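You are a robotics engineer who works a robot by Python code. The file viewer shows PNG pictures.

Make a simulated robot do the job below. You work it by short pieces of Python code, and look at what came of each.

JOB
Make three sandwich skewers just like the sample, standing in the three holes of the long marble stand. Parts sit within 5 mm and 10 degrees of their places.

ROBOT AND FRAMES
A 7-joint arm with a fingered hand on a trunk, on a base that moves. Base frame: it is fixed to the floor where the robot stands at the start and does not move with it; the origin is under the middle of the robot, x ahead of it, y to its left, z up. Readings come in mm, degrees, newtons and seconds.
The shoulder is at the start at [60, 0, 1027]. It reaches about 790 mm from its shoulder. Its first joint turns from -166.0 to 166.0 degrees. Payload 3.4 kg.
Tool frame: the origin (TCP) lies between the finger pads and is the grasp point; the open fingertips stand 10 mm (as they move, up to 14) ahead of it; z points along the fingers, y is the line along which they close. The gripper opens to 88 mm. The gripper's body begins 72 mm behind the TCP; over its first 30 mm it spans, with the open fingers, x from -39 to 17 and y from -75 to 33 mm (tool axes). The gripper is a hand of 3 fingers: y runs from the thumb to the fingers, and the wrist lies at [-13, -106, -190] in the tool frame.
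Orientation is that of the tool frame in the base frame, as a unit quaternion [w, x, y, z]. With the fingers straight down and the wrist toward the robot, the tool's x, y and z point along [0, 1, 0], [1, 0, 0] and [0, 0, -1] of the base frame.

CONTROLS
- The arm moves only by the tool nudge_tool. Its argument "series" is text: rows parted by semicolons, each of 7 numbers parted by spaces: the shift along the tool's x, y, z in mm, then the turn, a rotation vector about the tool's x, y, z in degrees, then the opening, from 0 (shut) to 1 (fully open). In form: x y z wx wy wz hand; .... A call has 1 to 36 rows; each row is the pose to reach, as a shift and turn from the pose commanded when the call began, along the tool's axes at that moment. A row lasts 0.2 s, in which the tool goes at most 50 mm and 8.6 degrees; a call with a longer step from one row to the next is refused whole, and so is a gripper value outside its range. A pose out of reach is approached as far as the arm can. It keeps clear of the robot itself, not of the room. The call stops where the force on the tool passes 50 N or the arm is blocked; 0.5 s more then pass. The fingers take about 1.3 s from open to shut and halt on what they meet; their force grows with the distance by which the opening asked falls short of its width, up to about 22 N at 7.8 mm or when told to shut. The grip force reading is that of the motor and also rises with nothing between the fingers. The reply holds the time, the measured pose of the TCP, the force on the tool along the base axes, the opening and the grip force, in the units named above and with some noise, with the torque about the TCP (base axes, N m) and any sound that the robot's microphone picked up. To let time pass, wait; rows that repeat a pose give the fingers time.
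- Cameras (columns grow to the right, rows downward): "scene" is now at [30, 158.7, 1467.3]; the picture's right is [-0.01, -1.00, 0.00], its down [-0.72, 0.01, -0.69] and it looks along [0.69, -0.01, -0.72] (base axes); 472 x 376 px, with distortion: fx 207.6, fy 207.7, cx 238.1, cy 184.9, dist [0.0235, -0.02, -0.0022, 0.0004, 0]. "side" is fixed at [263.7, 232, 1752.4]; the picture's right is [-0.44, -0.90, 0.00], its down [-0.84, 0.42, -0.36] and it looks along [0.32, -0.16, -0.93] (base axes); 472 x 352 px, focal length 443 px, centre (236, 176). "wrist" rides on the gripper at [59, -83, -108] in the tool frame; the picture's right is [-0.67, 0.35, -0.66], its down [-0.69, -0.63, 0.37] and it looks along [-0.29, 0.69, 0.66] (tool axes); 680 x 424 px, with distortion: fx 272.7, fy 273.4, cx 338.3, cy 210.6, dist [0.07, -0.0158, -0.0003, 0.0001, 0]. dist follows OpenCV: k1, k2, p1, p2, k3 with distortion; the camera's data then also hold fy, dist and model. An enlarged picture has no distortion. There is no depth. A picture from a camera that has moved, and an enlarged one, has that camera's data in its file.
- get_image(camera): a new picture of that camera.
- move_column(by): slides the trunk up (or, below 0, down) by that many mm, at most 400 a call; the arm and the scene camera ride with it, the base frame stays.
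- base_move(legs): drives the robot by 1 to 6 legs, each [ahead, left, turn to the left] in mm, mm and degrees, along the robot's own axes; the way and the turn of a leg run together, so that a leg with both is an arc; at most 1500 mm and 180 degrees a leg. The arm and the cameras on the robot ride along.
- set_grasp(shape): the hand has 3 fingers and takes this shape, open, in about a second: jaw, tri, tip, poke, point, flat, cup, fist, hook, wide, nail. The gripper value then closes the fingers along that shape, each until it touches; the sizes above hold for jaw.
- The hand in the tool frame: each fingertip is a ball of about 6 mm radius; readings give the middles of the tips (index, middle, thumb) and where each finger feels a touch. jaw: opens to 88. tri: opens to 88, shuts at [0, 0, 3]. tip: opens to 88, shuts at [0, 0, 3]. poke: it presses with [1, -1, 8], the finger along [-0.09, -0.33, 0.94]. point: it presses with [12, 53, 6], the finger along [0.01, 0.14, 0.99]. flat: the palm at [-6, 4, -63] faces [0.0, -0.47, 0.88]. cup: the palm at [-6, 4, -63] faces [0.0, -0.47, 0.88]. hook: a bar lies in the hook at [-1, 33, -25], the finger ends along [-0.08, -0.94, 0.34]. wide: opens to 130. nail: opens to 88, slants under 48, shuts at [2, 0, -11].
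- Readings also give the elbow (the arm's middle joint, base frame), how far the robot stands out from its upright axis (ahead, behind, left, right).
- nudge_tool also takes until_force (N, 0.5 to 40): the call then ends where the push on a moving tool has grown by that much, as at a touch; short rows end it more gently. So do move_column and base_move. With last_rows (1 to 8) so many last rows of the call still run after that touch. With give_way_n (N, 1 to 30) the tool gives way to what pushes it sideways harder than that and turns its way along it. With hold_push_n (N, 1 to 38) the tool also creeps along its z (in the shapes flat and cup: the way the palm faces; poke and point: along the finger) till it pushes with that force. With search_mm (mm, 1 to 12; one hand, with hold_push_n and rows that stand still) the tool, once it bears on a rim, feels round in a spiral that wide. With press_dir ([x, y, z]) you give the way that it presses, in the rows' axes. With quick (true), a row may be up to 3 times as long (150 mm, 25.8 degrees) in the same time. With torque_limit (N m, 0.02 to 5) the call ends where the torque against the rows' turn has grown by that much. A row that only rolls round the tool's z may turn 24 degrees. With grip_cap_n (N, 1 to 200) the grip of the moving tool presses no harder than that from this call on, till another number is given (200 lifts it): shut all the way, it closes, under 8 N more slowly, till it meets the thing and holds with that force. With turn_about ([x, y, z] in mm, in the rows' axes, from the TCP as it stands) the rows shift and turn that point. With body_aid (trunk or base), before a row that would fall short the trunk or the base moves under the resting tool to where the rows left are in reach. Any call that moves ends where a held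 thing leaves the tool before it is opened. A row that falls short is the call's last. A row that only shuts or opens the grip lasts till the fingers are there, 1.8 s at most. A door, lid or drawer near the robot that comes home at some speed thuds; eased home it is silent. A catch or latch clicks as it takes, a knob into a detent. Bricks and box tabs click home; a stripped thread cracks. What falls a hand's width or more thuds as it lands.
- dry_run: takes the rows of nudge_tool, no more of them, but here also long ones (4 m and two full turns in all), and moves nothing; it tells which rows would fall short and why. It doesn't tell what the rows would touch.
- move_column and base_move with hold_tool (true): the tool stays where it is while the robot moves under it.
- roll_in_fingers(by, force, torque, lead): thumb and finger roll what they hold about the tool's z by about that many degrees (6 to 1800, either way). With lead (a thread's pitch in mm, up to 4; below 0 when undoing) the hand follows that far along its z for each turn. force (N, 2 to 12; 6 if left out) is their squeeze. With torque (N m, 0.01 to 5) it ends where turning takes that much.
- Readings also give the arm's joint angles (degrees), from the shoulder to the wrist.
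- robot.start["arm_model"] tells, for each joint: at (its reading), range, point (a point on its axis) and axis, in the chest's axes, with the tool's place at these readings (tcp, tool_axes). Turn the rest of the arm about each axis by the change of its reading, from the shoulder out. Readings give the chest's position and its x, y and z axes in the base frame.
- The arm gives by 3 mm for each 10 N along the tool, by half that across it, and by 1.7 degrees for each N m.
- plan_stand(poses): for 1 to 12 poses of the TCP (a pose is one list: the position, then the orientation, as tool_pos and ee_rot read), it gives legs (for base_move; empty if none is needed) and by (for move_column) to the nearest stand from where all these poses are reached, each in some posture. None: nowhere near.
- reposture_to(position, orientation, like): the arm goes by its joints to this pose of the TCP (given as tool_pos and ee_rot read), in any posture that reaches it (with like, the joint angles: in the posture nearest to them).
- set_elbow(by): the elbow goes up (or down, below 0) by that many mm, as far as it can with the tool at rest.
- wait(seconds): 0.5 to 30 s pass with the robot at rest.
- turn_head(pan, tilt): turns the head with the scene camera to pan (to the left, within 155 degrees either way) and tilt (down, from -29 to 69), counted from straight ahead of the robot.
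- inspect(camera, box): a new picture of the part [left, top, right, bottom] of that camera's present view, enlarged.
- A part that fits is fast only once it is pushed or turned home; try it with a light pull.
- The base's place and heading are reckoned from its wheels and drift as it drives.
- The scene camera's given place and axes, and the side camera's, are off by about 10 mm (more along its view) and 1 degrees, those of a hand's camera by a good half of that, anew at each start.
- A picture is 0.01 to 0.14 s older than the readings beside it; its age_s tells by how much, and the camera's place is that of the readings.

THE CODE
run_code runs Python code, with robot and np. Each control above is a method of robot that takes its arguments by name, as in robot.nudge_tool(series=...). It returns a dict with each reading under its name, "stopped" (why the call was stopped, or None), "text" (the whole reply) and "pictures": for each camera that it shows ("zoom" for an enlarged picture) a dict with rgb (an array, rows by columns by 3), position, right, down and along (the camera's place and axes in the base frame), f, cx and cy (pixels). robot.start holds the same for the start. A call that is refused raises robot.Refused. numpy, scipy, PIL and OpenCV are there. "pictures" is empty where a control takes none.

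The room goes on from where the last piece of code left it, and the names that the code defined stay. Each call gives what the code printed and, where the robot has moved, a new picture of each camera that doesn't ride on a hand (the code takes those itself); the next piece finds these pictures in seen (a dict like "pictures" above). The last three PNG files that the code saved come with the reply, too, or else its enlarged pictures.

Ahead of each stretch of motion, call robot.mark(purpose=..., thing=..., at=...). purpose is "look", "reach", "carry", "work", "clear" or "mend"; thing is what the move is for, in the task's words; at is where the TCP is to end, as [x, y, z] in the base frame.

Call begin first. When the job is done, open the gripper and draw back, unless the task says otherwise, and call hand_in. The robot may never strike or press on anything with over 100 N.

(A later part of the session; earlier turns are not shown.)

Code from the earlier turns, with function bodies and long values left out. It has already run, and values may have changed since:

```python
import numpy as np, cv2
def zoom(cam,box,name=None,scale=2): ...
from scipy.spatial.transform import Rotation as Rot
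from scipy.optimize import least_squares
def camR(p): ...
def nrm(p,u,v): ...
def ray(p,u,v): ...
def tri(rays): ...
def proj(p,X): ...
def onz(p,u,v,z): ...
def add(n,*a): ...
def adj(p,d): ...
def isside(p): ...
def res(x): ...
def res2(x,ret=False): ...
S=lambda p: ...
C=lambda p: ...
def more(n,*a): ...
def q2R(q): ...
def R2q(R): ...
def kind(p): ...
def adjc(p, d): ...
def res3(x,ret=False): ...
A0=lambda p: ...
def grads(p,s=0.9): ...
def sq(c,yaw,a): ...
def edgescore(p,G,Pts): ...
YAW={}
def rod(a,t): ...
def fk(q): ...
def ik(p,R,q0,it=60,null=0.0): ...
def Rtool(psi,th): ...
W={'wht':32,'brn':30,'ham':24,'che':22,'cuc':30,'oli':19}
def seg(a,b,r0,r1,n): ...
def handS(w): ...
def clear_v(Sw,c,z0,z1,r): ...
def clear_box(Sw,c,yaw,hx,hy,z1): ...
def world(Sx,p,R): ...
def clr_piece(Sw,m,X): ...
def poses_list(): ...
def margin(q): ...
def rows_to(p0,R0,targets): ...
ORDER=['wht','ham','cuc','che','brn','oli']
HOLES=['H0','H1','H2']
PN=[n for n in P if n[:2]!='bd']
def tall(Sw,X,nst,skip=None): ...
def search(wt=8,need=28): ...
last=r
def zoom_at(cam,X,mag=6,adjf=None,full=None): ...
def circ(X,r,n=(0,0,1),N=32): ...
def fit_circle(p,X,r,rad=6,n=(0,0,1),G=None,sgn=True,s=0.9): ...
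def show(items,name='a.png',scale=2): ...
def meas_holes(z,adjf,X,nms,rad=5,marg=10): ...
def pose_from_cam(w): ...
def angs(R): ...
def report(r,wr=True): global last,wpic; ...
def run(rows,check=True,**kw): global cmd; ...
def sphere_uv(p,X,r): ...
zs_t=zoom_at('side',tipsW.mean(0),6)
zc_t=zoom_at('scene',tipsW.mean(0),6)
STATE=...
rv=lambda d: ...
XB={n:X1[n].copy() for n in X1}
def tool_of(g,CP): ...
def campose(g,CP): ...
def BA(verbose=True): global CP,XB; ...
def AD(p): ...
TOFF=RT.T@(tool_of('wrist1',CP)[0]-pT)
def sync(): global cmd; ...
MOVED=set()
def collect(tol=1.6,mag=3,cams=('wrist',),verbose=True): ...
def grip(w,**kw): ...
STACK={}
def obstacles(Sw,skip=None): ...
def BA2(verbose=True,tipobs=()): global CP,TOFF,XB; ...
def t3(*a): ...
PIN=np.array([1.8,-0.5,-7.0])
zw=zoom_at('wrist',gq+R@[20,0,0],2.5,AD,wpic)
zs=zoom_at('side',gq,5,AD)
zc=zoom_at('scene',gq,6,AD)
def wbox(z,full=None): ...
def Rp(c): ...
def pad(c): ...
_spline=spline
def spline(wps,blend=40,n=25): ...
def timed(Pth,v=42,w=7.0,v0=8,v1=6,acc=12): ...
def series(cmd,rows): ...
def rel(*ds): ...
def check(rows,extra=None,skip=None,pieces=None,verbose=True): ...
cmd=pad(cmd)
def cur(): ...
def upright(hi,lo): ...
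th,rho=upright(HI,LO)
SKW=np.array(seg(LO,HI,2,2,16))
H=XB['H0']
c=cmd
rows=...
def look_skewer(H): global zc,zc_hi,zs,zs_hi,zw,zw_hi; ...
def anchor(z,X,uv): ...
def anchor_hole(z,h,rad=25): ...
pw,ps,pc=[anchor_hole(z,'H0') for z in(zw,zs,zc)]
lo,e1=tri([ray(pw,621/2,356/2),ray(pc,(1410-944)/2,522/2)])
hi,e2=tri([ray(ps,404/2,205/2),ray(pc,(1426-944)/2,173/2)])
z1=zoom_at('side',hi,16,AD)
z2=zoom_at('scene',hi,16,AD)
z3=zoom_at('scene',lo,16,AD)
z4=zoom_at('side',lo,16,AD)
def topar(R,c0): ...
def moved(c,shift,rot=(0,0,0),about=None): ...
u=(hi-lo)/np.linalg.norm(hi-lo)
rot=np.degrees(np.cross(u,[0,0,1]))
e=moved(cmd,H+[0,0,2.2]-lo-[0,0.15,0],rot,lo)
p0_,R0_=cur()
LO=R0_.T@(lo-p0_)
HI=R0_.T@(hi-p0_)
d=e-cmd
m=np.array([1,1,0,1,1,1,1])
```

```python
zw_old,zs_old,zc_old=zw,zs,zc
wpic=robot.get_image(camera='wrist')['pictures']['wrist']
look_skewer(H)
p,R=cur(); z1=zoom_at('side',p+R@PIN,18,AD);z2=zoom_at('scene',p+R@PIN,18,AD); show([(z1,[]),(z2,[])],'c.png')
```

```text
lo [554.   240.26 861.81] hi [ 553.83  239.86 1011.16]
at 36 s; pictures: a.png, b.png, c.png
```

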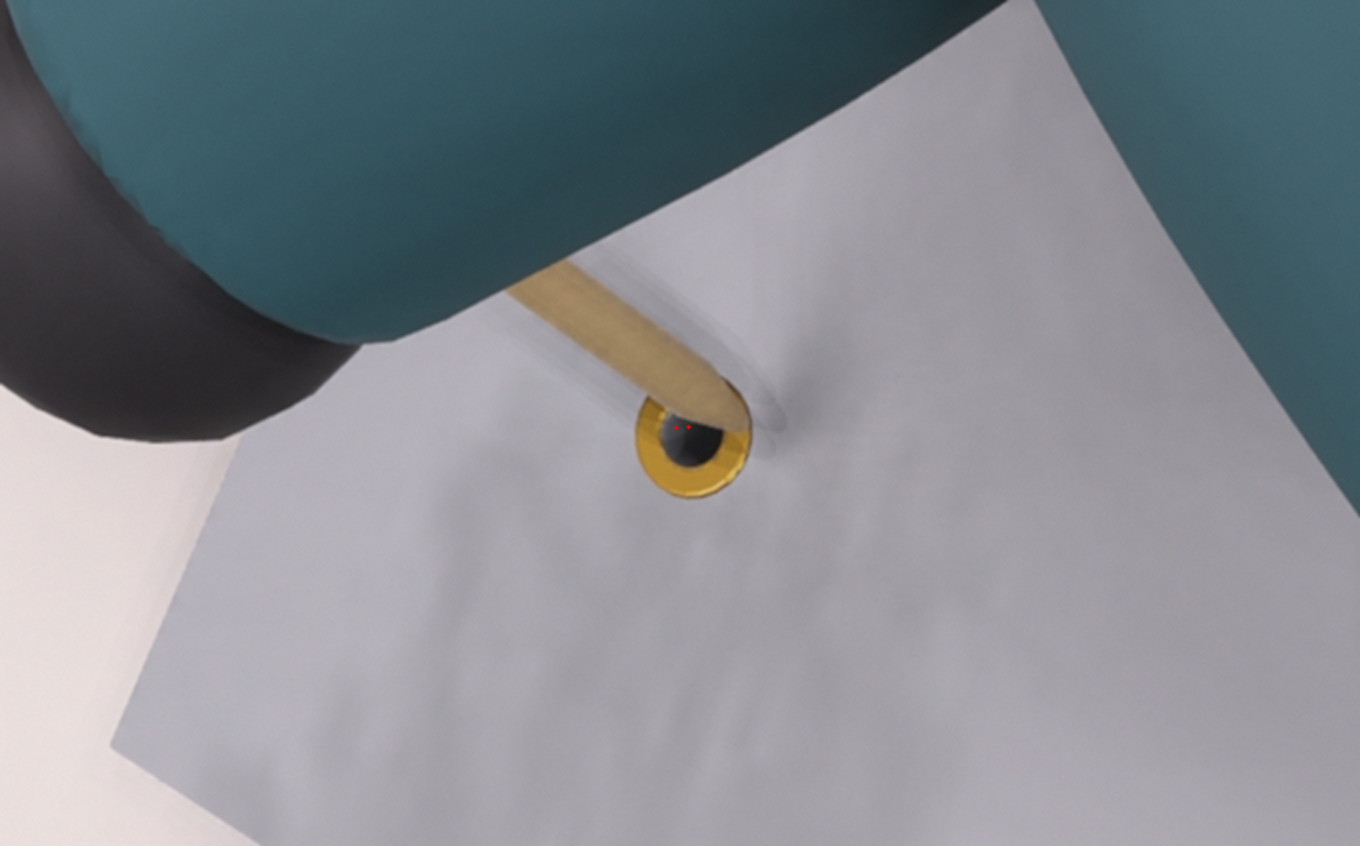

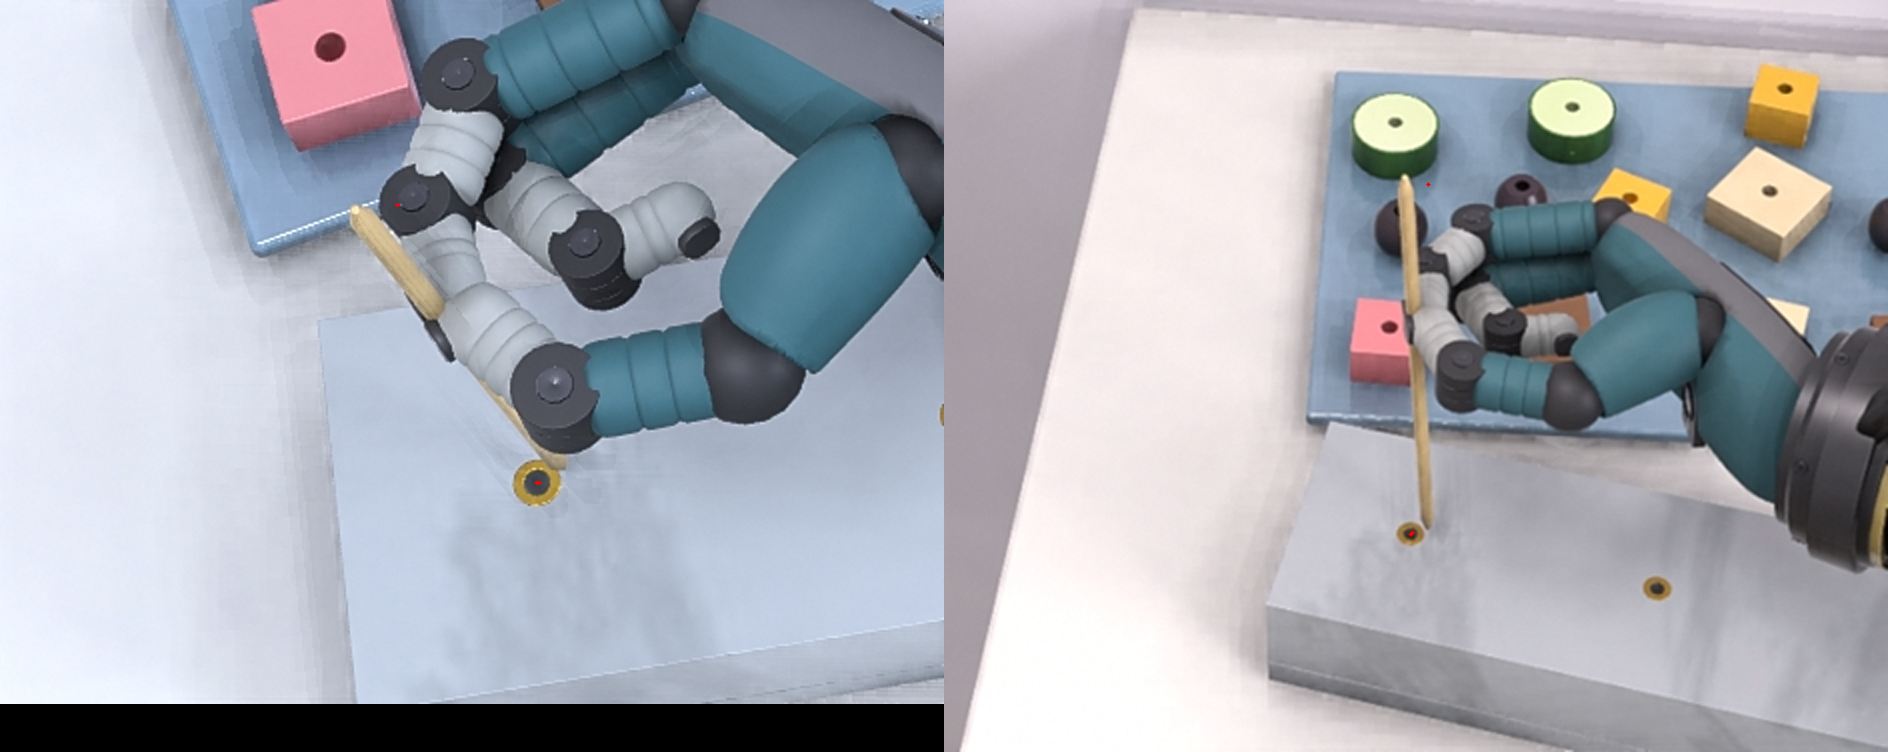

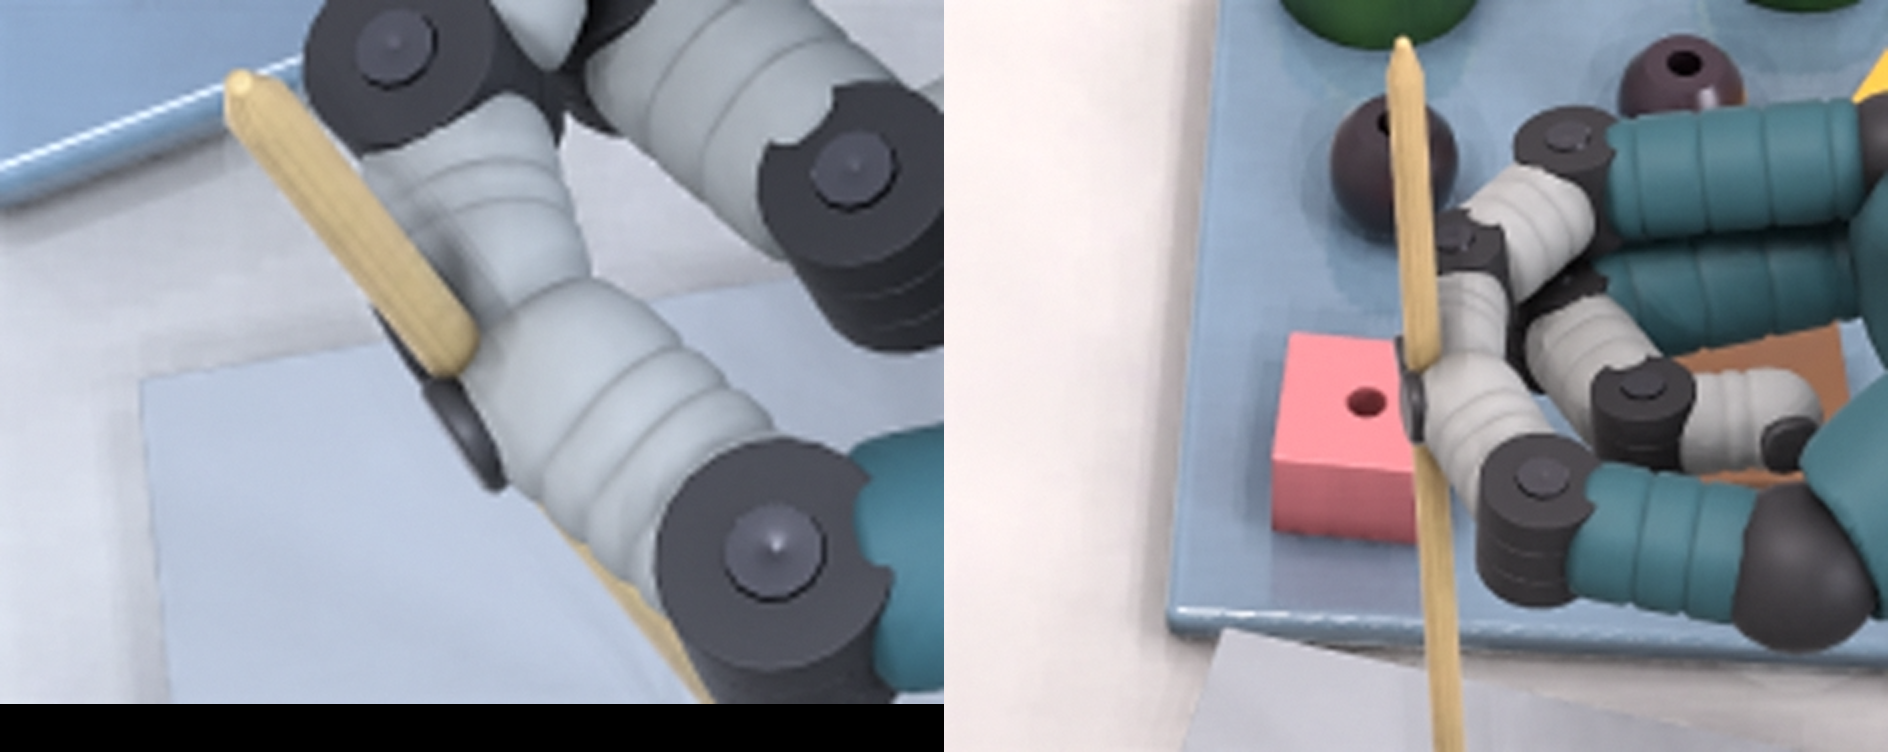

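```python
pw,ps,pc=[anchor_hole(z,'H0') for z in(zw,zs,zc)]
lo,e1=tri([ray(pw,742/2,425/2),ray(pc,(1428-944)/2,527/2)]); hi,e2=tri([ray(ps,355/2,211/2),ray(pc,(1405-944)/2,178/2)])
print(lo-H,e1,hi-H,e2,np.linalg.norm(hi-lo),proj(ps,lo)*2)
p0_,R0_=cur(); print(R0_.T@(lo-p0_),R0_.T@(hi-p0_),'before',LO,HI)
```

```text
wrist anchor shift [0.23 0.2  0.22] 3.9
side anchor shift [ 0.09 -0.04  0.03] 5.5
scene anchor shift [-0.1  -0.12 -0.07] 5.0
[-0.37 -5.27  3.34] [np.float64(0.32358972342344405), np.float64(0.32358972342362635)] [  0.76   5.08 151.99] [np.float64(0.05040958230033258), np.float64(0.05040958230031166)] 149.01783255474425 [[563.   467.05]]
[-90.96  10.72 -10.98] [56.68 -8.49 -4.69] before [-92.1   10.8   -6.07] [ 55.63 -10.7  -10.38]
at 36 s; pictures: none, as the robot has not moved
```

```python
sync(); u=(hi-lo)/np.linalg.norm(hi-lo); rot=np.degrees(np.cross(u,[0,0,1])); print(rot)
LO=R0_.T@(lo-p0_); HI=R0_.T@(hi-p0_)
sh=H+[0,0,1.8]-lo
rows=np.array([moved(cmd,sh*np.array([a,a,a**2]),rot*a,lo) for a in(.15,.45,.8,1)]); print(rows[-1]-cmd)
run(rows)
look_skewer(H)
```

```text
[ 3.98 -0.43  0.  ]
[-0.33 -1.09 -0.81  0.01  3.92  0.   -0.78]
stop: None | t 36.9 cmd [555.36 247.86 953.51  95.03  92.4    0.     7.38] 
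 meas [555.3 247.6 953.1] [95.41 91.94 -7.37] cam [554.85 247.77 953.27] [95.33 92.16 -7.43] 
 F [0.0, 0.3, -0.3] w 0.2 gf 4.5 tips [[4.9, 1.8, -10.3], [-6.9, -1.9, -47.5], [3.4, -6.6, -11.4]] 
 q [25.1, 35.8, 12.1, 121.9, 101.8, 74.9, -62.3] elbow [311.2, 56.4, 1218.0] chest [85.2, 127.6, 1026.4]
  >> touch: [-, -, [5.9, -2.3, -5.7]]
  >> joints allow a turn about the tool's z of: [180.0, -180.0]
lo [554.41 240.31 861.51] hi [ 554.42  240.99 1010.53]
at 37 s; pictures: scene, side, a.png, b.png
```

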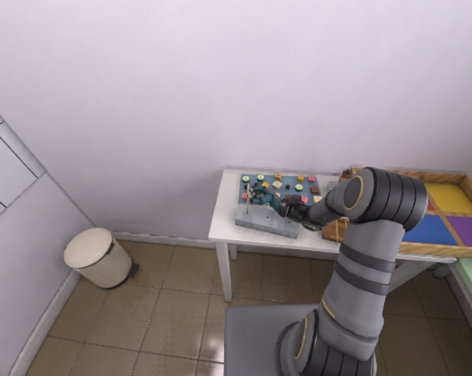

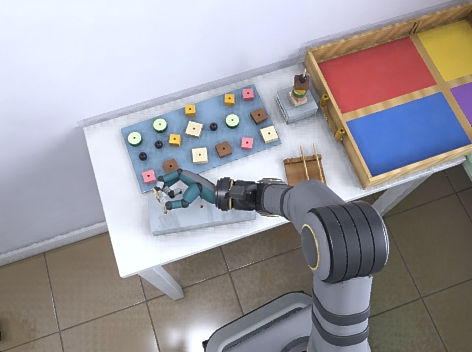

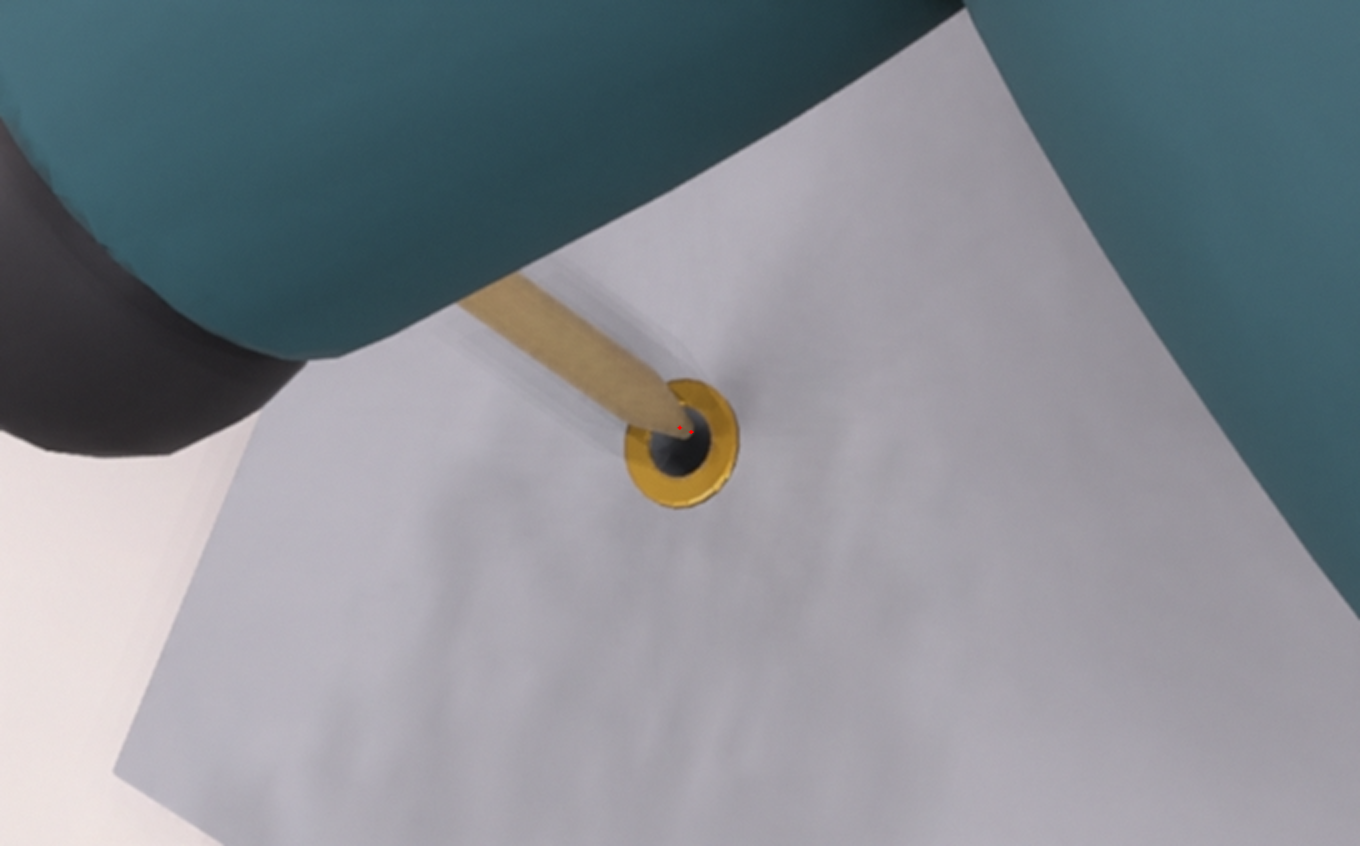

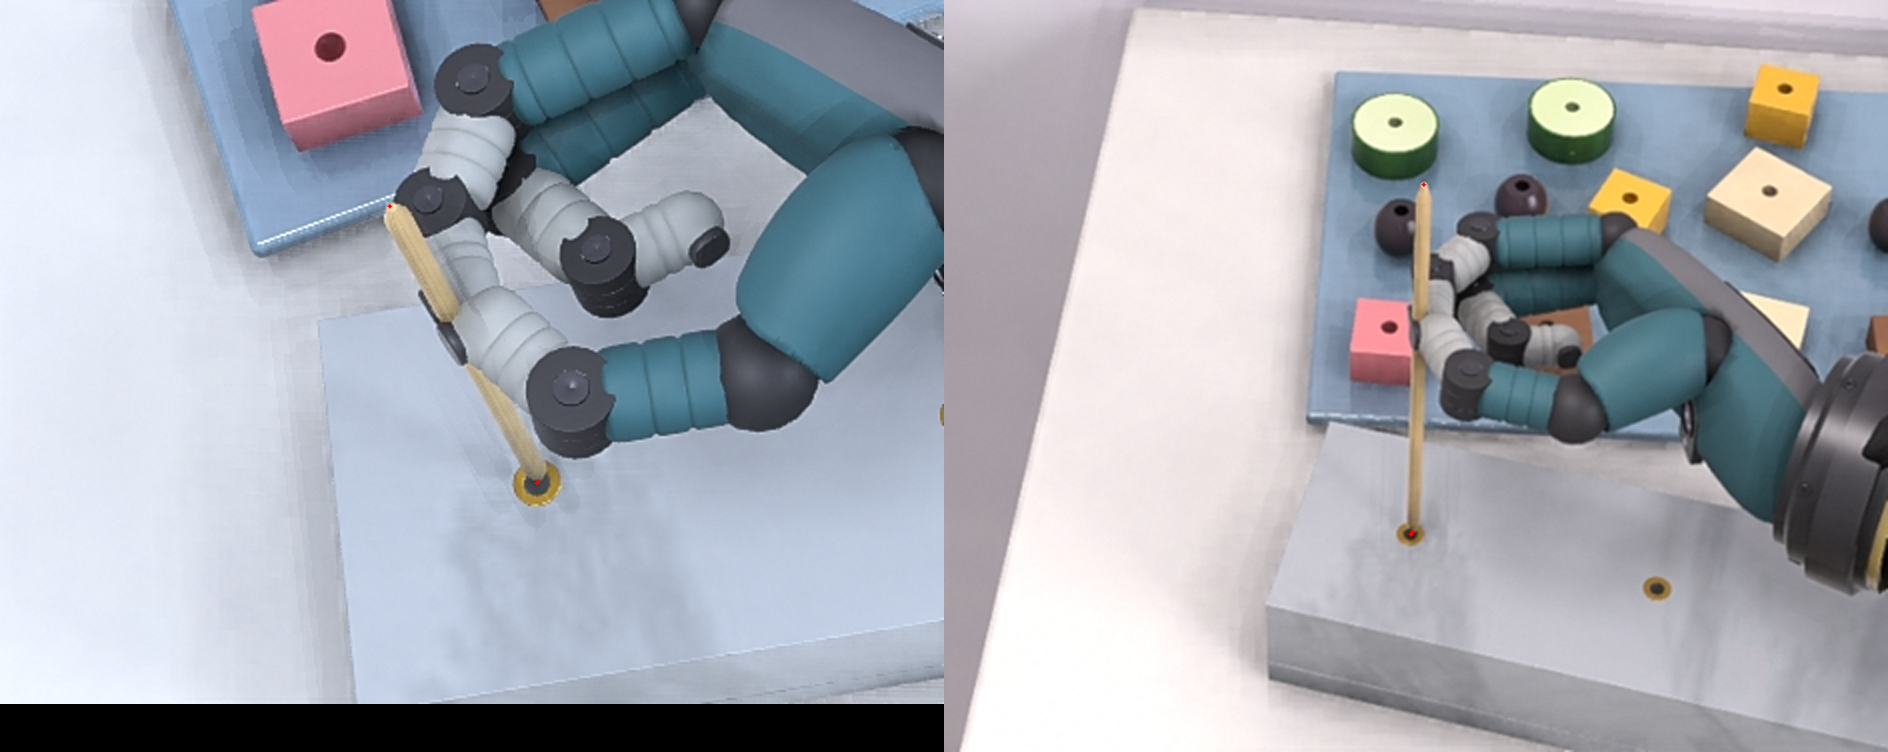

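```python
pw,ps,pc=[anchor_hole(z,'H0',12) for z in(zw,zs,zc)]
lo,e1=tri([ray(pw,686/2,432/2),ray(pc,(1413-944)/2,531/2)]); print(lo-H,e1)
dx,dy=np.clip((H-lo)[:2]*0.7,-1,1); sync()
rows=rel([dx,dy,-1.5],[dx,dy,-4],[dx,dy,-8],[dx,dy,-13],[dx,dy,-18],[dx,dy,-23],[dx,dy,-27],[dx,dy,-30],[dx,dy,-32])
check(rows)
run(rows,until_force=2.0)
look_skewer(H)
```

```text
wrist anchor shift [ 0.75 -0.64 -0.14] 4.3
side anchor shift [-0.    0.08  0.  ] 5.0
scene anchor shift [-0.1  -0.12 -0.07] 4.6
[ 0.49 -0.77  0.7 ] [np.float64(0.09190141158170756), np.float64(0.0919014115814807)]
n 9 clear {('hand', 'stand'): (5, 8), ('hand', 'table'): (43, 8), ('hand', 'rack'): (43, 8)} 
 q_end [ 25.  42.  12. 120. 102.  76. -67.   0.] min margin [139.  76. 135.  25.  62.  39. 105.] max e 0.0
stop: None | t 39.1 cmd [554.55 248.44 921.45  95.03  92.4    0.     7.38] 
 meas [556.4 248.1 922.4] [95.26 92.21 -7.31] cam [555.03 248.94 922.37] [95.36 92.18 -7.39] 
 F [0.2, 0.6, 1.0] w 0.2 gf 4.8 tips [[4.2, 1.2, -10.6], [-6.9, -1.9, -47.5], [1.8, -6.5, -11.4]] 
 q [24.6, 42.2, 11.7, 119.8, 101.9, 75.4, -66.6] elbow [326.4, 48.2, 1198.9] chest [85.2, 127.5, 1026.4]
  >> touch: [-, -, [5.4, -2.1, -5.7]]
  >> joints allow a turn about the tool's z of: [160.0, -150.0]
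lo [555.11 241.19 830.7 ] hi [555.02 241.8  979.72]
at 39 s; pictures: scene, side, a.png, b.png
```

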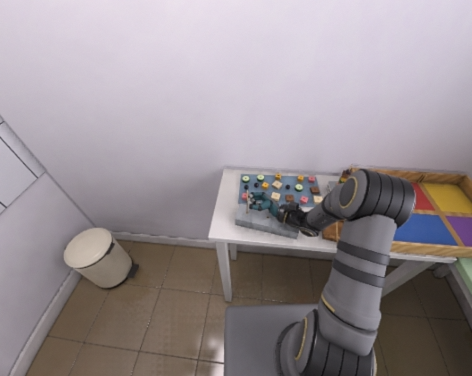

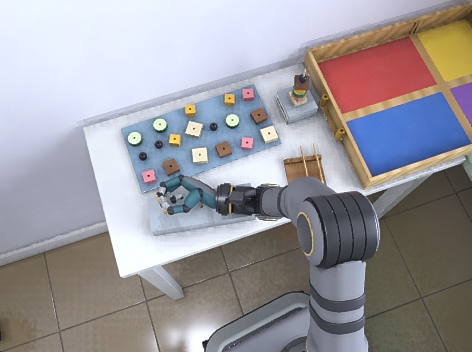

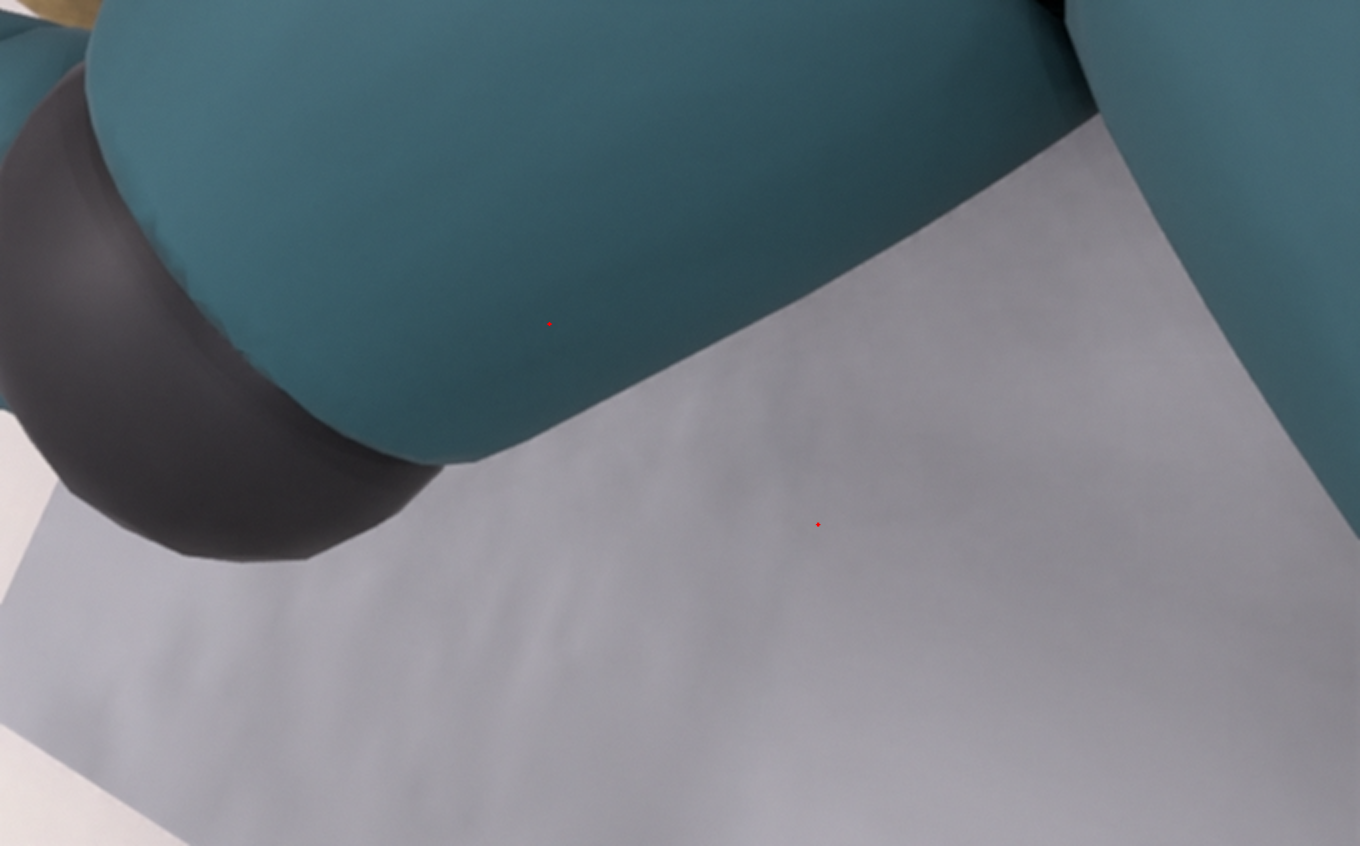

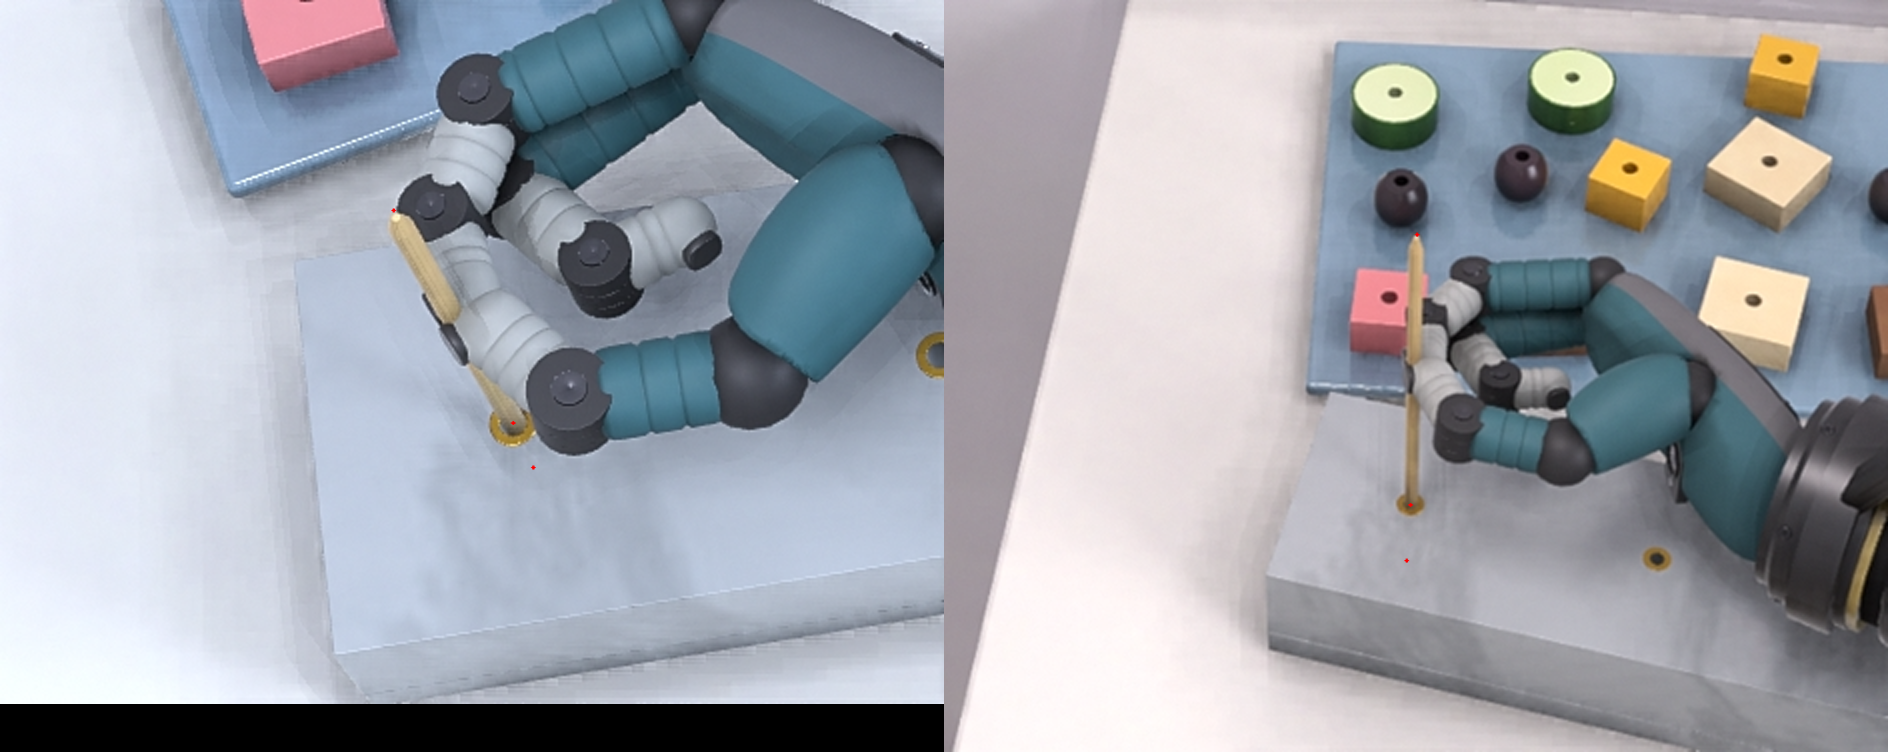

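```python
p1,R1=STATE['wrist1'][0]+STATE['wrist1'][1]@TOFF,STATE['wrist1'][1]
for nm,a in {'iMCP':((zs_t,397,297),(zc_t,451,233)),'mMCP':((zs_t,348,200),(zc_t,440,182)),'screw1':((zs_t,562,191),(zc_t,589,173)),'screw2':((zs_t,752,135),(zc_t,730,166)),'screw3':((zs_t,783,91),(zc_t,766,119))}.items():
    X,e=t3(*a); print(nm,R1.T@(X-p1),e)
def handS(w):
    h=w/2+6; Sx=seg([0,h,3],[6,h*.8+18,-35],6.5,8.5,6)+seg([6,h*.8+18,-35],[9,22,-74],8.5,9,4)+seg([0,-h,3],[0,-h*.6-14,-42],6.5,9,6)+seg([0,-h*.6-14,-42],[-2,-32,-80],10,15,4)
    Sx+=[np.array(a,float) for a in([-11,25,-78,9],[-10,32,-45,9],[-8,10,-32,9],[-7,-3,-40,8],[4,10,-82,13],[-16,10,-86,14],[2,-12,-92,15],[-22,-12,-94,16],[2,-35,-102,17],[-22,-35,-102,17],[-12,-48,-100,24])]
    n=np.array([0,.6,.8]); wr=np.array([-13,-106,-190.]); d=np.array([0,.8,-.6])
    for t in np.arange(8)*np.pi/4: Sx.append(np.r_[wr+n*78+26*(np.cos(t)*d+np.sin(t)*np.array([1,0,0])),14])
    Sx+=seg(wr+n*55,wr,36,50,3)+[np.array([66,-92,-118,25]),np.array([35,-75,-128,14])]
    return np.array(Sx)
p,R=cur(); Sw=world(handS(0),p,R)
z1=zoom_at('side',p+R@[0,-50,-100],2.6,AD); z2=zoom_at('scene',p+R@[0,-50,-100],3.2,AD)
show([(z,[sphere_uv(AD(z),s_[:3],s_[3]) for s_ in Sw[20:]]) for z in(z1,z2)],'a.png')
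Sw=world(handS(17),p1,R1); show([(z,[sphere_uv(AD(z),s_[:3],s_[3]) for s_ in Sw]) for z in(zs_t,zc_t)],'b.png')
```

```text
iMCP [  7.89  22.75 -66.9 ] [0.38 0.38]
mMCP [-10.41  26.21 -65.22] [0.67 0.67]
screw1 [  4.73  -1.19 -96.37] [0.02 0.02]
screw2 [   4.39  -29.54 -108.7 ] [0.01 0.01]
screw3 [   5.34  -30.69 -127.81] [0.04 0.04]
at 39 s; pictures: a.png, b.png
```

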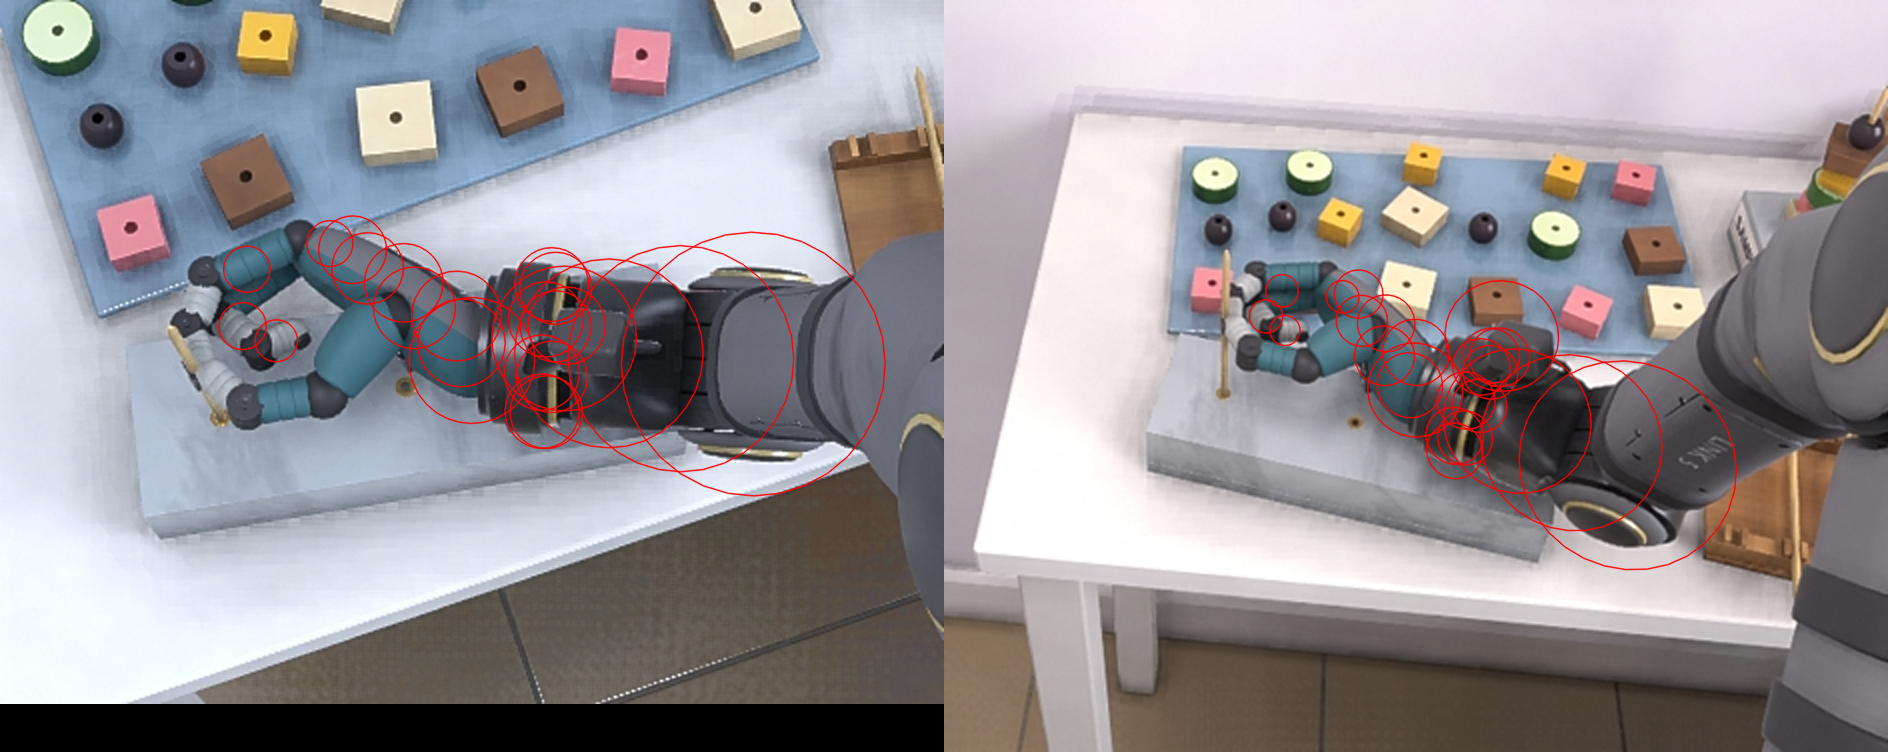

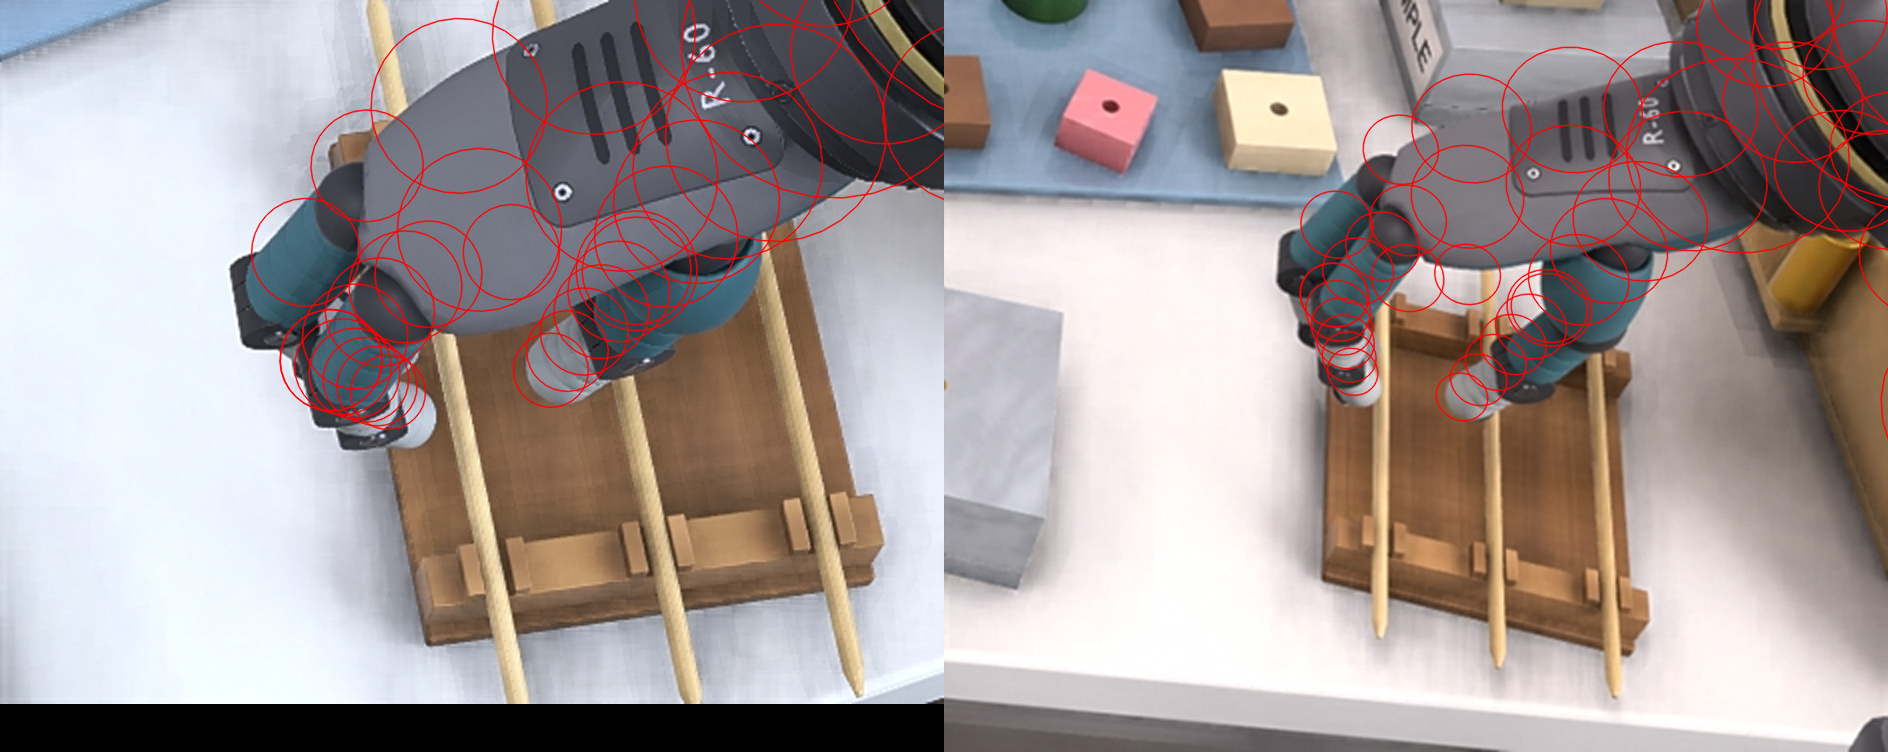

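```python
def handS(w):
    h=w/2+6; Sx=seg([0,h,3],[3,h*.85+11,-12],6.5,7.5,3)+seg([3,h*.85+11,-12],[8,h*.7+24,-36],7.5,8.5,3)+seg([8,h*.7+24,-36],[8,23,-67],8.5,9,4)
    Sx+=seg([0,-h,3],[0,-h*.9-8,-15],6.5,8,3)+seg([0,-h*.9-8,-15],[0,-h*.6-22,-42],8,9,3)+seg([0,-h*.6-22,-42],[-2,-32,-76],12,14,4)
    Sx+=[np.array(a,float) for a in([-10,26,-66,9],[-10,34,-42,9],[-8,12,-32,9],[-7,-3,-42,8],[4,10,-78,13],[-12,10,-80,13],[3,-12,-88,14],[-18,-12,-90,15],[1,-33,-99,16],[-21,-33,-99,16],[-12,-45,-98,22])]
    n=np.array([0,.6,.8]); wr=np.array([-13,-106,-190.]); d=np.array([0,.8,-.6])
    for t in np.arange(8)*np.pi/4:
        for s_,r_ in((72,25),(88,22)): Sx.append(np.r_[wr+n*s_+r_*(np.cos(t)*d+np.sin(t)*np.array([1,0,0])),12])
    Sx+=seg(wr+n*50,wr,34,46,3)+[np.array([64,-90,-116,22]),np.array([35,-72,-120,13])]
    return np.array(Sx)
THK={'wht':20,'ham':20,'cuc':20,'che':12,'brn':5,'oli':5}; HT={'wht':14,'ham':16,'cuc':14,'che':18,'brn':14,'oli':18.5}
ZB=np.mean([XB[n][2]-HT[n[:3]] for n in PN]); print(ZB,{k:np.mean([XB[k+str(i)][2] for i in range(3)]).round(1) for k in ORDER})
seat=np.cumsum([0]+[HT[k] for k in ORDER]); ch=np.array(last['chest position'])
def arm_sph(p,R,w):
    q,e=ik(p-ch,R,[20,10,0,110,30,40,0],it=40,null=0.15); pts=fk(q)[2]+ch
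    return np.vstack([world(handS(w),p,R),np.array(seg(pts[5],pts[3],38,52,9))]),q,e
for n in PN:
    k=n[:3]
    if n not in YAW: continue
    for psi in [YAW[n]+90*i for i in(0,1,2)]:
        if psi<-25 or psi>175: continue
        Sw,q,e=arm_sph(np.r_[XB[n][:2],ZB+10],Rtool(psi,THK[k]),W[k]+8)
        cp_=sorted((clr_piece(Sw,m,XB),m) for m in PN if m!=n)
        print(n,'psi %4.0f: pc %3.0f %s %3.0f %s | bare H0 %3.0f H1 %3.0f H2 %3.0f | full %3.0f %3.0f | sa %3.0f'%(psi,*cp_[0],*cp_[1],*[clear_v(Sw,XB[h],0,981,3) for h in HOLES],*[min(clear_v(Sw,XB[h],0,981,3),clear_v(Sw,XB[h],0,937,22)) for h in HOLES[:2]],obstacles(Sw)['sample']),np.round(q),round(e))
```

```text
825.6395710539307 {'wht': np.float64(839.7), 'ham': np.float64(841.6), 'cuc': np.float64(839.8), 'che': np.float64(843.7), 'brn': np.float64(839.7), 'oli': np.float64(843.7)}
che0 psi   59: pc  12 brn0  15 wht1 | bare H0  43 H1  22 H2  64 | full  43  22 | sa 218 [-25.  44. -26.  92.   3.  12.  43.] 0
che0 psi  149: pc  -1 oli1   9 wht1 | bare H0 136 H1  89 H2  41 | full 119  79 | sa 128 [ 15.  70.  16.  40.  25.  68. -73.] 0
che1 psi  -20: pc  23 wht1  30 oli2 | bare H0  24 H1   3 H2  48 | full  24   3 | sa 157 [-13.  82. -29.  19.  -7.  87. 121.] 37
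che1 psi   70: pc  -1 wht1  34 oli2 | bare H0 126 H1  73 H2  53 | full 118  73 | sa 156 [ 1. 52. -7. 72. 15. 18.  8.] 0
che1 psi  160: pc  26 wht1  31 cuc1 | bare H0 171 H1 102 H2  42 | full 171 102 | sa  98 [ 17.  75.  12.  29.  23.  79. -84.] 65
che2 psi   62: pc   9 cuc2  20 ham2 | bare H0 181 H1 117 H2  68 | full 170 117 | sa  74 [ 9. 51. -8. 73. 18. 18.  5.] 0
che2 psi  152: pc   2 ham2  34 cuc2 | bare H0 224 H1 153 H2  86 | full 221 153 | sa  20 [ 25.  75.  10.  29.  26.  80. -84.] 62
ham0 psi   -8: pc   5 brn0  39 oli0 | bare H0  39 H1  88 H2 150 | full  20  69 | sa 291 [-48.  58. -34.  71. -14.  64. 138.] 0
ham0 psi   82: pc   6 oli0  20 brn0 | bare H0  11 H1 -15 H2  44 | full   4 -15 | sa 274 [  5.  34.  15. 107.  35.  -1. -16.] 0
ham0 psi  172: pc   6 brn0  23 oli0 | bare H0  82 H1  30 H2  16 | full  68  30 | sa 208 [  6.  76.  20.  31.  20.  86. -77.] 0
ham1 psi   57: pc  20 wht2  22 brn2 | bare H0 138 H1  71 H2  32 | full 122  58 | sa  61 [ 42.  32.  27. 113.  44.  -5. -31.] 0
ham1 psi  147: pc   8 wht2   9 brn1 | bare H0 211 H1 164 H2 124 | full 192 145 | sa  -3 [ 33.  66.  14.  49.  26.  81. -84.] 0
ham2 psi  -20: pc   0 che2  25 brn2 | bare H0  92 H1  31 H2  16 | full  92  31 | sa  20 [ -9.  77. -44.  36.   2.  66. 115.] 0
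ham2 psi   70: pc  13 brn2  28 che2 | bare H0 237 H1 178 H2 114 | full 220 171 | sa   3 [ 27.  55.   5.  67.  37.  25. -28.] 0
ham2 psi  160: pc  -2 che2  32 brn2 | bare H0 242 H1 171 H2 101 | full 238 170 | sa  -3 [ 28.  77.   7.  26.  26.  93. -85.] 114
brn0 psi    1: pc   6 ham0  15 wht0 | bare H0  36 H1  83 H2 131 | full  23  64 | sa 236 [-35.  55. -25.  70. -18.  66. 118.] 0
brn0 psi   91: pc  14 oli1  22 che0 | bare H0 -16 H1  -3 H2  35 | full -16  -3 | sa 246 [ -5.  32.  -0. 105.  16.   6. -10.] 0
brn1 psi   -4: pc   5 wht0   6 ham1 | bare H0  51 H1  40 H2  77 | full  51  40 | sa 111 [-27.  49. -31.  82. -18.  56. 112.] 0
brn1 psi   86: pc  13 oli2  29 wht0 | bare H0  90 H1  23 H2  23 | full  73  11 | sa 135 [ 23.  31.  13. 107.  30.   7. -37.] 0
brn2 psi    2: pc  15 cuc2  28 wht2 | bare H0 122 H1  69 H2  51 | full 122  69 | sa  10 [-13.  57. -35.  71. -10.  48.  91.] 0
brn2 psi   92: pc   2 wht2  11 ham2 | bare H0 213 H1 148 H2  96 | full 195 130 | sa  25 [ 33.  46.  10.  82.  33.  25. -55.] 0
wht0 psi  -20: pc   4 brn1  17 brn0 | bare H0  12 H1  51 H2  88 | full  12  34 | sa 169 [-41.  56. -40.  79. -10.  59. 135.] 0
wht0 psi   70: pc   7 wht1  21 brn1 | bare H0  48 H1  15 H2 -13 | full  37  13 | sa 168 [ 27.  33.  24. 111.  42.  -3. -27.] 0
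wht0 psi  160: pc   5 brn1  17 brn0 | bare H0 130 H1 115 H2  55 | full 111 100 | sa  85 [ 20.  70.  18.  42.  23.  83. -81.] 0
wht1 psi   48: pc   4 che1  14 wht0 | bare H0  80 H1  29 H2  32 | full  80  29 | sa 160 [-19.  43. -26.  94.  18.   6.  38.] 0
wht1 psi  138: pc   1 oli2  17 che1 | bare H0 173 H1 100 H2  32 | full 166 100 | sa  70 [ 17.  83.  13.  17.  28.  80. -62.] 1
wht2 psi   -7: pc   4 ham1  28 brn2 | bare H0 112 H1  51 H2  15 | full 112  51 | sa  13 [-32.  51. -51.  99.  -4.  28. 107.] 0
wht2 psi   83: pc   1 brn2  39 ham1 | bare H0 228 H1 156 H2  88 | full 210 139 | sa  19 [ 43.  40.  13.  96.  55.  28. -66.] 0
wht2 psi  173: pc   2 ham1  20 brn2 | bare H0 239 H1 167 H2  95 | full 227 157 | sa -23 [ 29.  88.   8.   7.  21. 113. -98.] 41
at 39 s; pictures: none, as the robot has not moved
```

```python
robot.mark(purpose='clear',thing='skewer',at=[float(v) for v in cur()[0]])
r=robot.set_grasp(shape='tip'); cmd[5]=88; report(r); sync(); STACK['H0']=860
PINT=np.array([0,0,3.])
def grasp_pose(n,psi,th=None,dz=0,w=None,hg=None):
    k=n[:3]; th=THK[k] if th is None else th; e=pad([0,0,0,psi,th,W[k]+9 if w is None else w]); hg={'oli':9.3,'che':10,'ham':9.3}.get(k,8.8) if hg is None else hg
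    e[:3]=np.r_[XB[n][:2],XB[n][2]-HT[k]+hg+dz]-Rp(e)@PINT; return e
n='wht0'; psi=YAW[n]+90; e=grasp_pose(n,psi,dz=24); c=cmd
a=c.copy(); a[:3]+=Rp(c)@[0,0,-42]+[0,0,12]
rows=timed(spline([c,a,[e[0]-12,e[1]+8,925,psi+4,THK['wht']+12,50,0],e+pad([0,0,25]),e],blend=[25,40,20]),v=36,w=7)
check(rows,pieces=n); print(rows.round(0))
z1=zoom_at('side',XB['H0']+[0,0,90],6,AD);z2=zoom_at('scene',XB['H0']+[0,0,90],6,AD); p,R=cur()
show([(z,[proj(AD(z),XB['H0']+[0,0,120])]+[sphere_uv(AD(z),s_[:3],s_[3]) for s_ in world(handS(last['width']),p,R)[:24]]) for z in(z1,z2)],'a.png')
```

```text
stop: None | t 40.0 cmd [554.55 248.44 921.45  95.03  92.4   88.     7.38] 
 meas [556.  248.3 922.1] [95.26 92.21 -7.31] cam [554.62 249.12 922.01] [95.35 92.18 -7.43] 
 F [0.1, -0.1, -0.5] w 75.9 gf 0.1 tips [[0.3, 48.6, 2.1], [-7.1, -2.5, -38.9], [0.7, -47.0, 2.0]] 
 q [24.6, 42.2, 11.7, 119.9, 102.0, 75.3, -66.7] elbow [326.4, 48.2, 1198.9] chest [85.2, 127.5, 1026.4]
n 16 clear {('hand', 'stand'): (14, 0), ('hand', 'table'): (31, 15), ('hand', 'rack'): (42, 1), ('hand', 'H0'): (17, 0), ('hand', 'pieces'): (20, 15)} 
 q_end [ 10.  27.   4. 111.  77.   6. -56.   0.] min margin [137.  76. 136.  27.  63.  38. 106.] max e 0.0
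[[556. 240. 924.  95.  92.  88.   7.]
 [558. 221. 929.  95.  92.  88.   7.]
 [566. 202. 931.  93.  86.  84.   7.]
 [575. 191. 931.  91.  80.  80.   6.]
 [583. 183. 930.  89.  74.  76.   5.]
 [591. 175. 929.  87.  68.  72.   4.]
 [600. 166. 929.  84.  61.  69.   4.]
 [608. 158. 928.  82.  55.  65.   3.]
 [616. 150. 927.  80.  49.  61.   2.]
 [625. 142. 925.  78.  43.  57.   1.]
 [633. 134. 921.  76.  36.  52.   1.]
 [640. 127. 914.  74.  30.  48.   0.]
 [646. 122. 901.  72.  25.  44.   0.]
 [650. 120. 882.  71.  21.  42.   0.]
 [651. 119. 868.  70.  20.  41.   0.]
 [651. 119. 861.  70.  20.  41.   0.]]
at 44 s; pictures: scene, side, a.png
```

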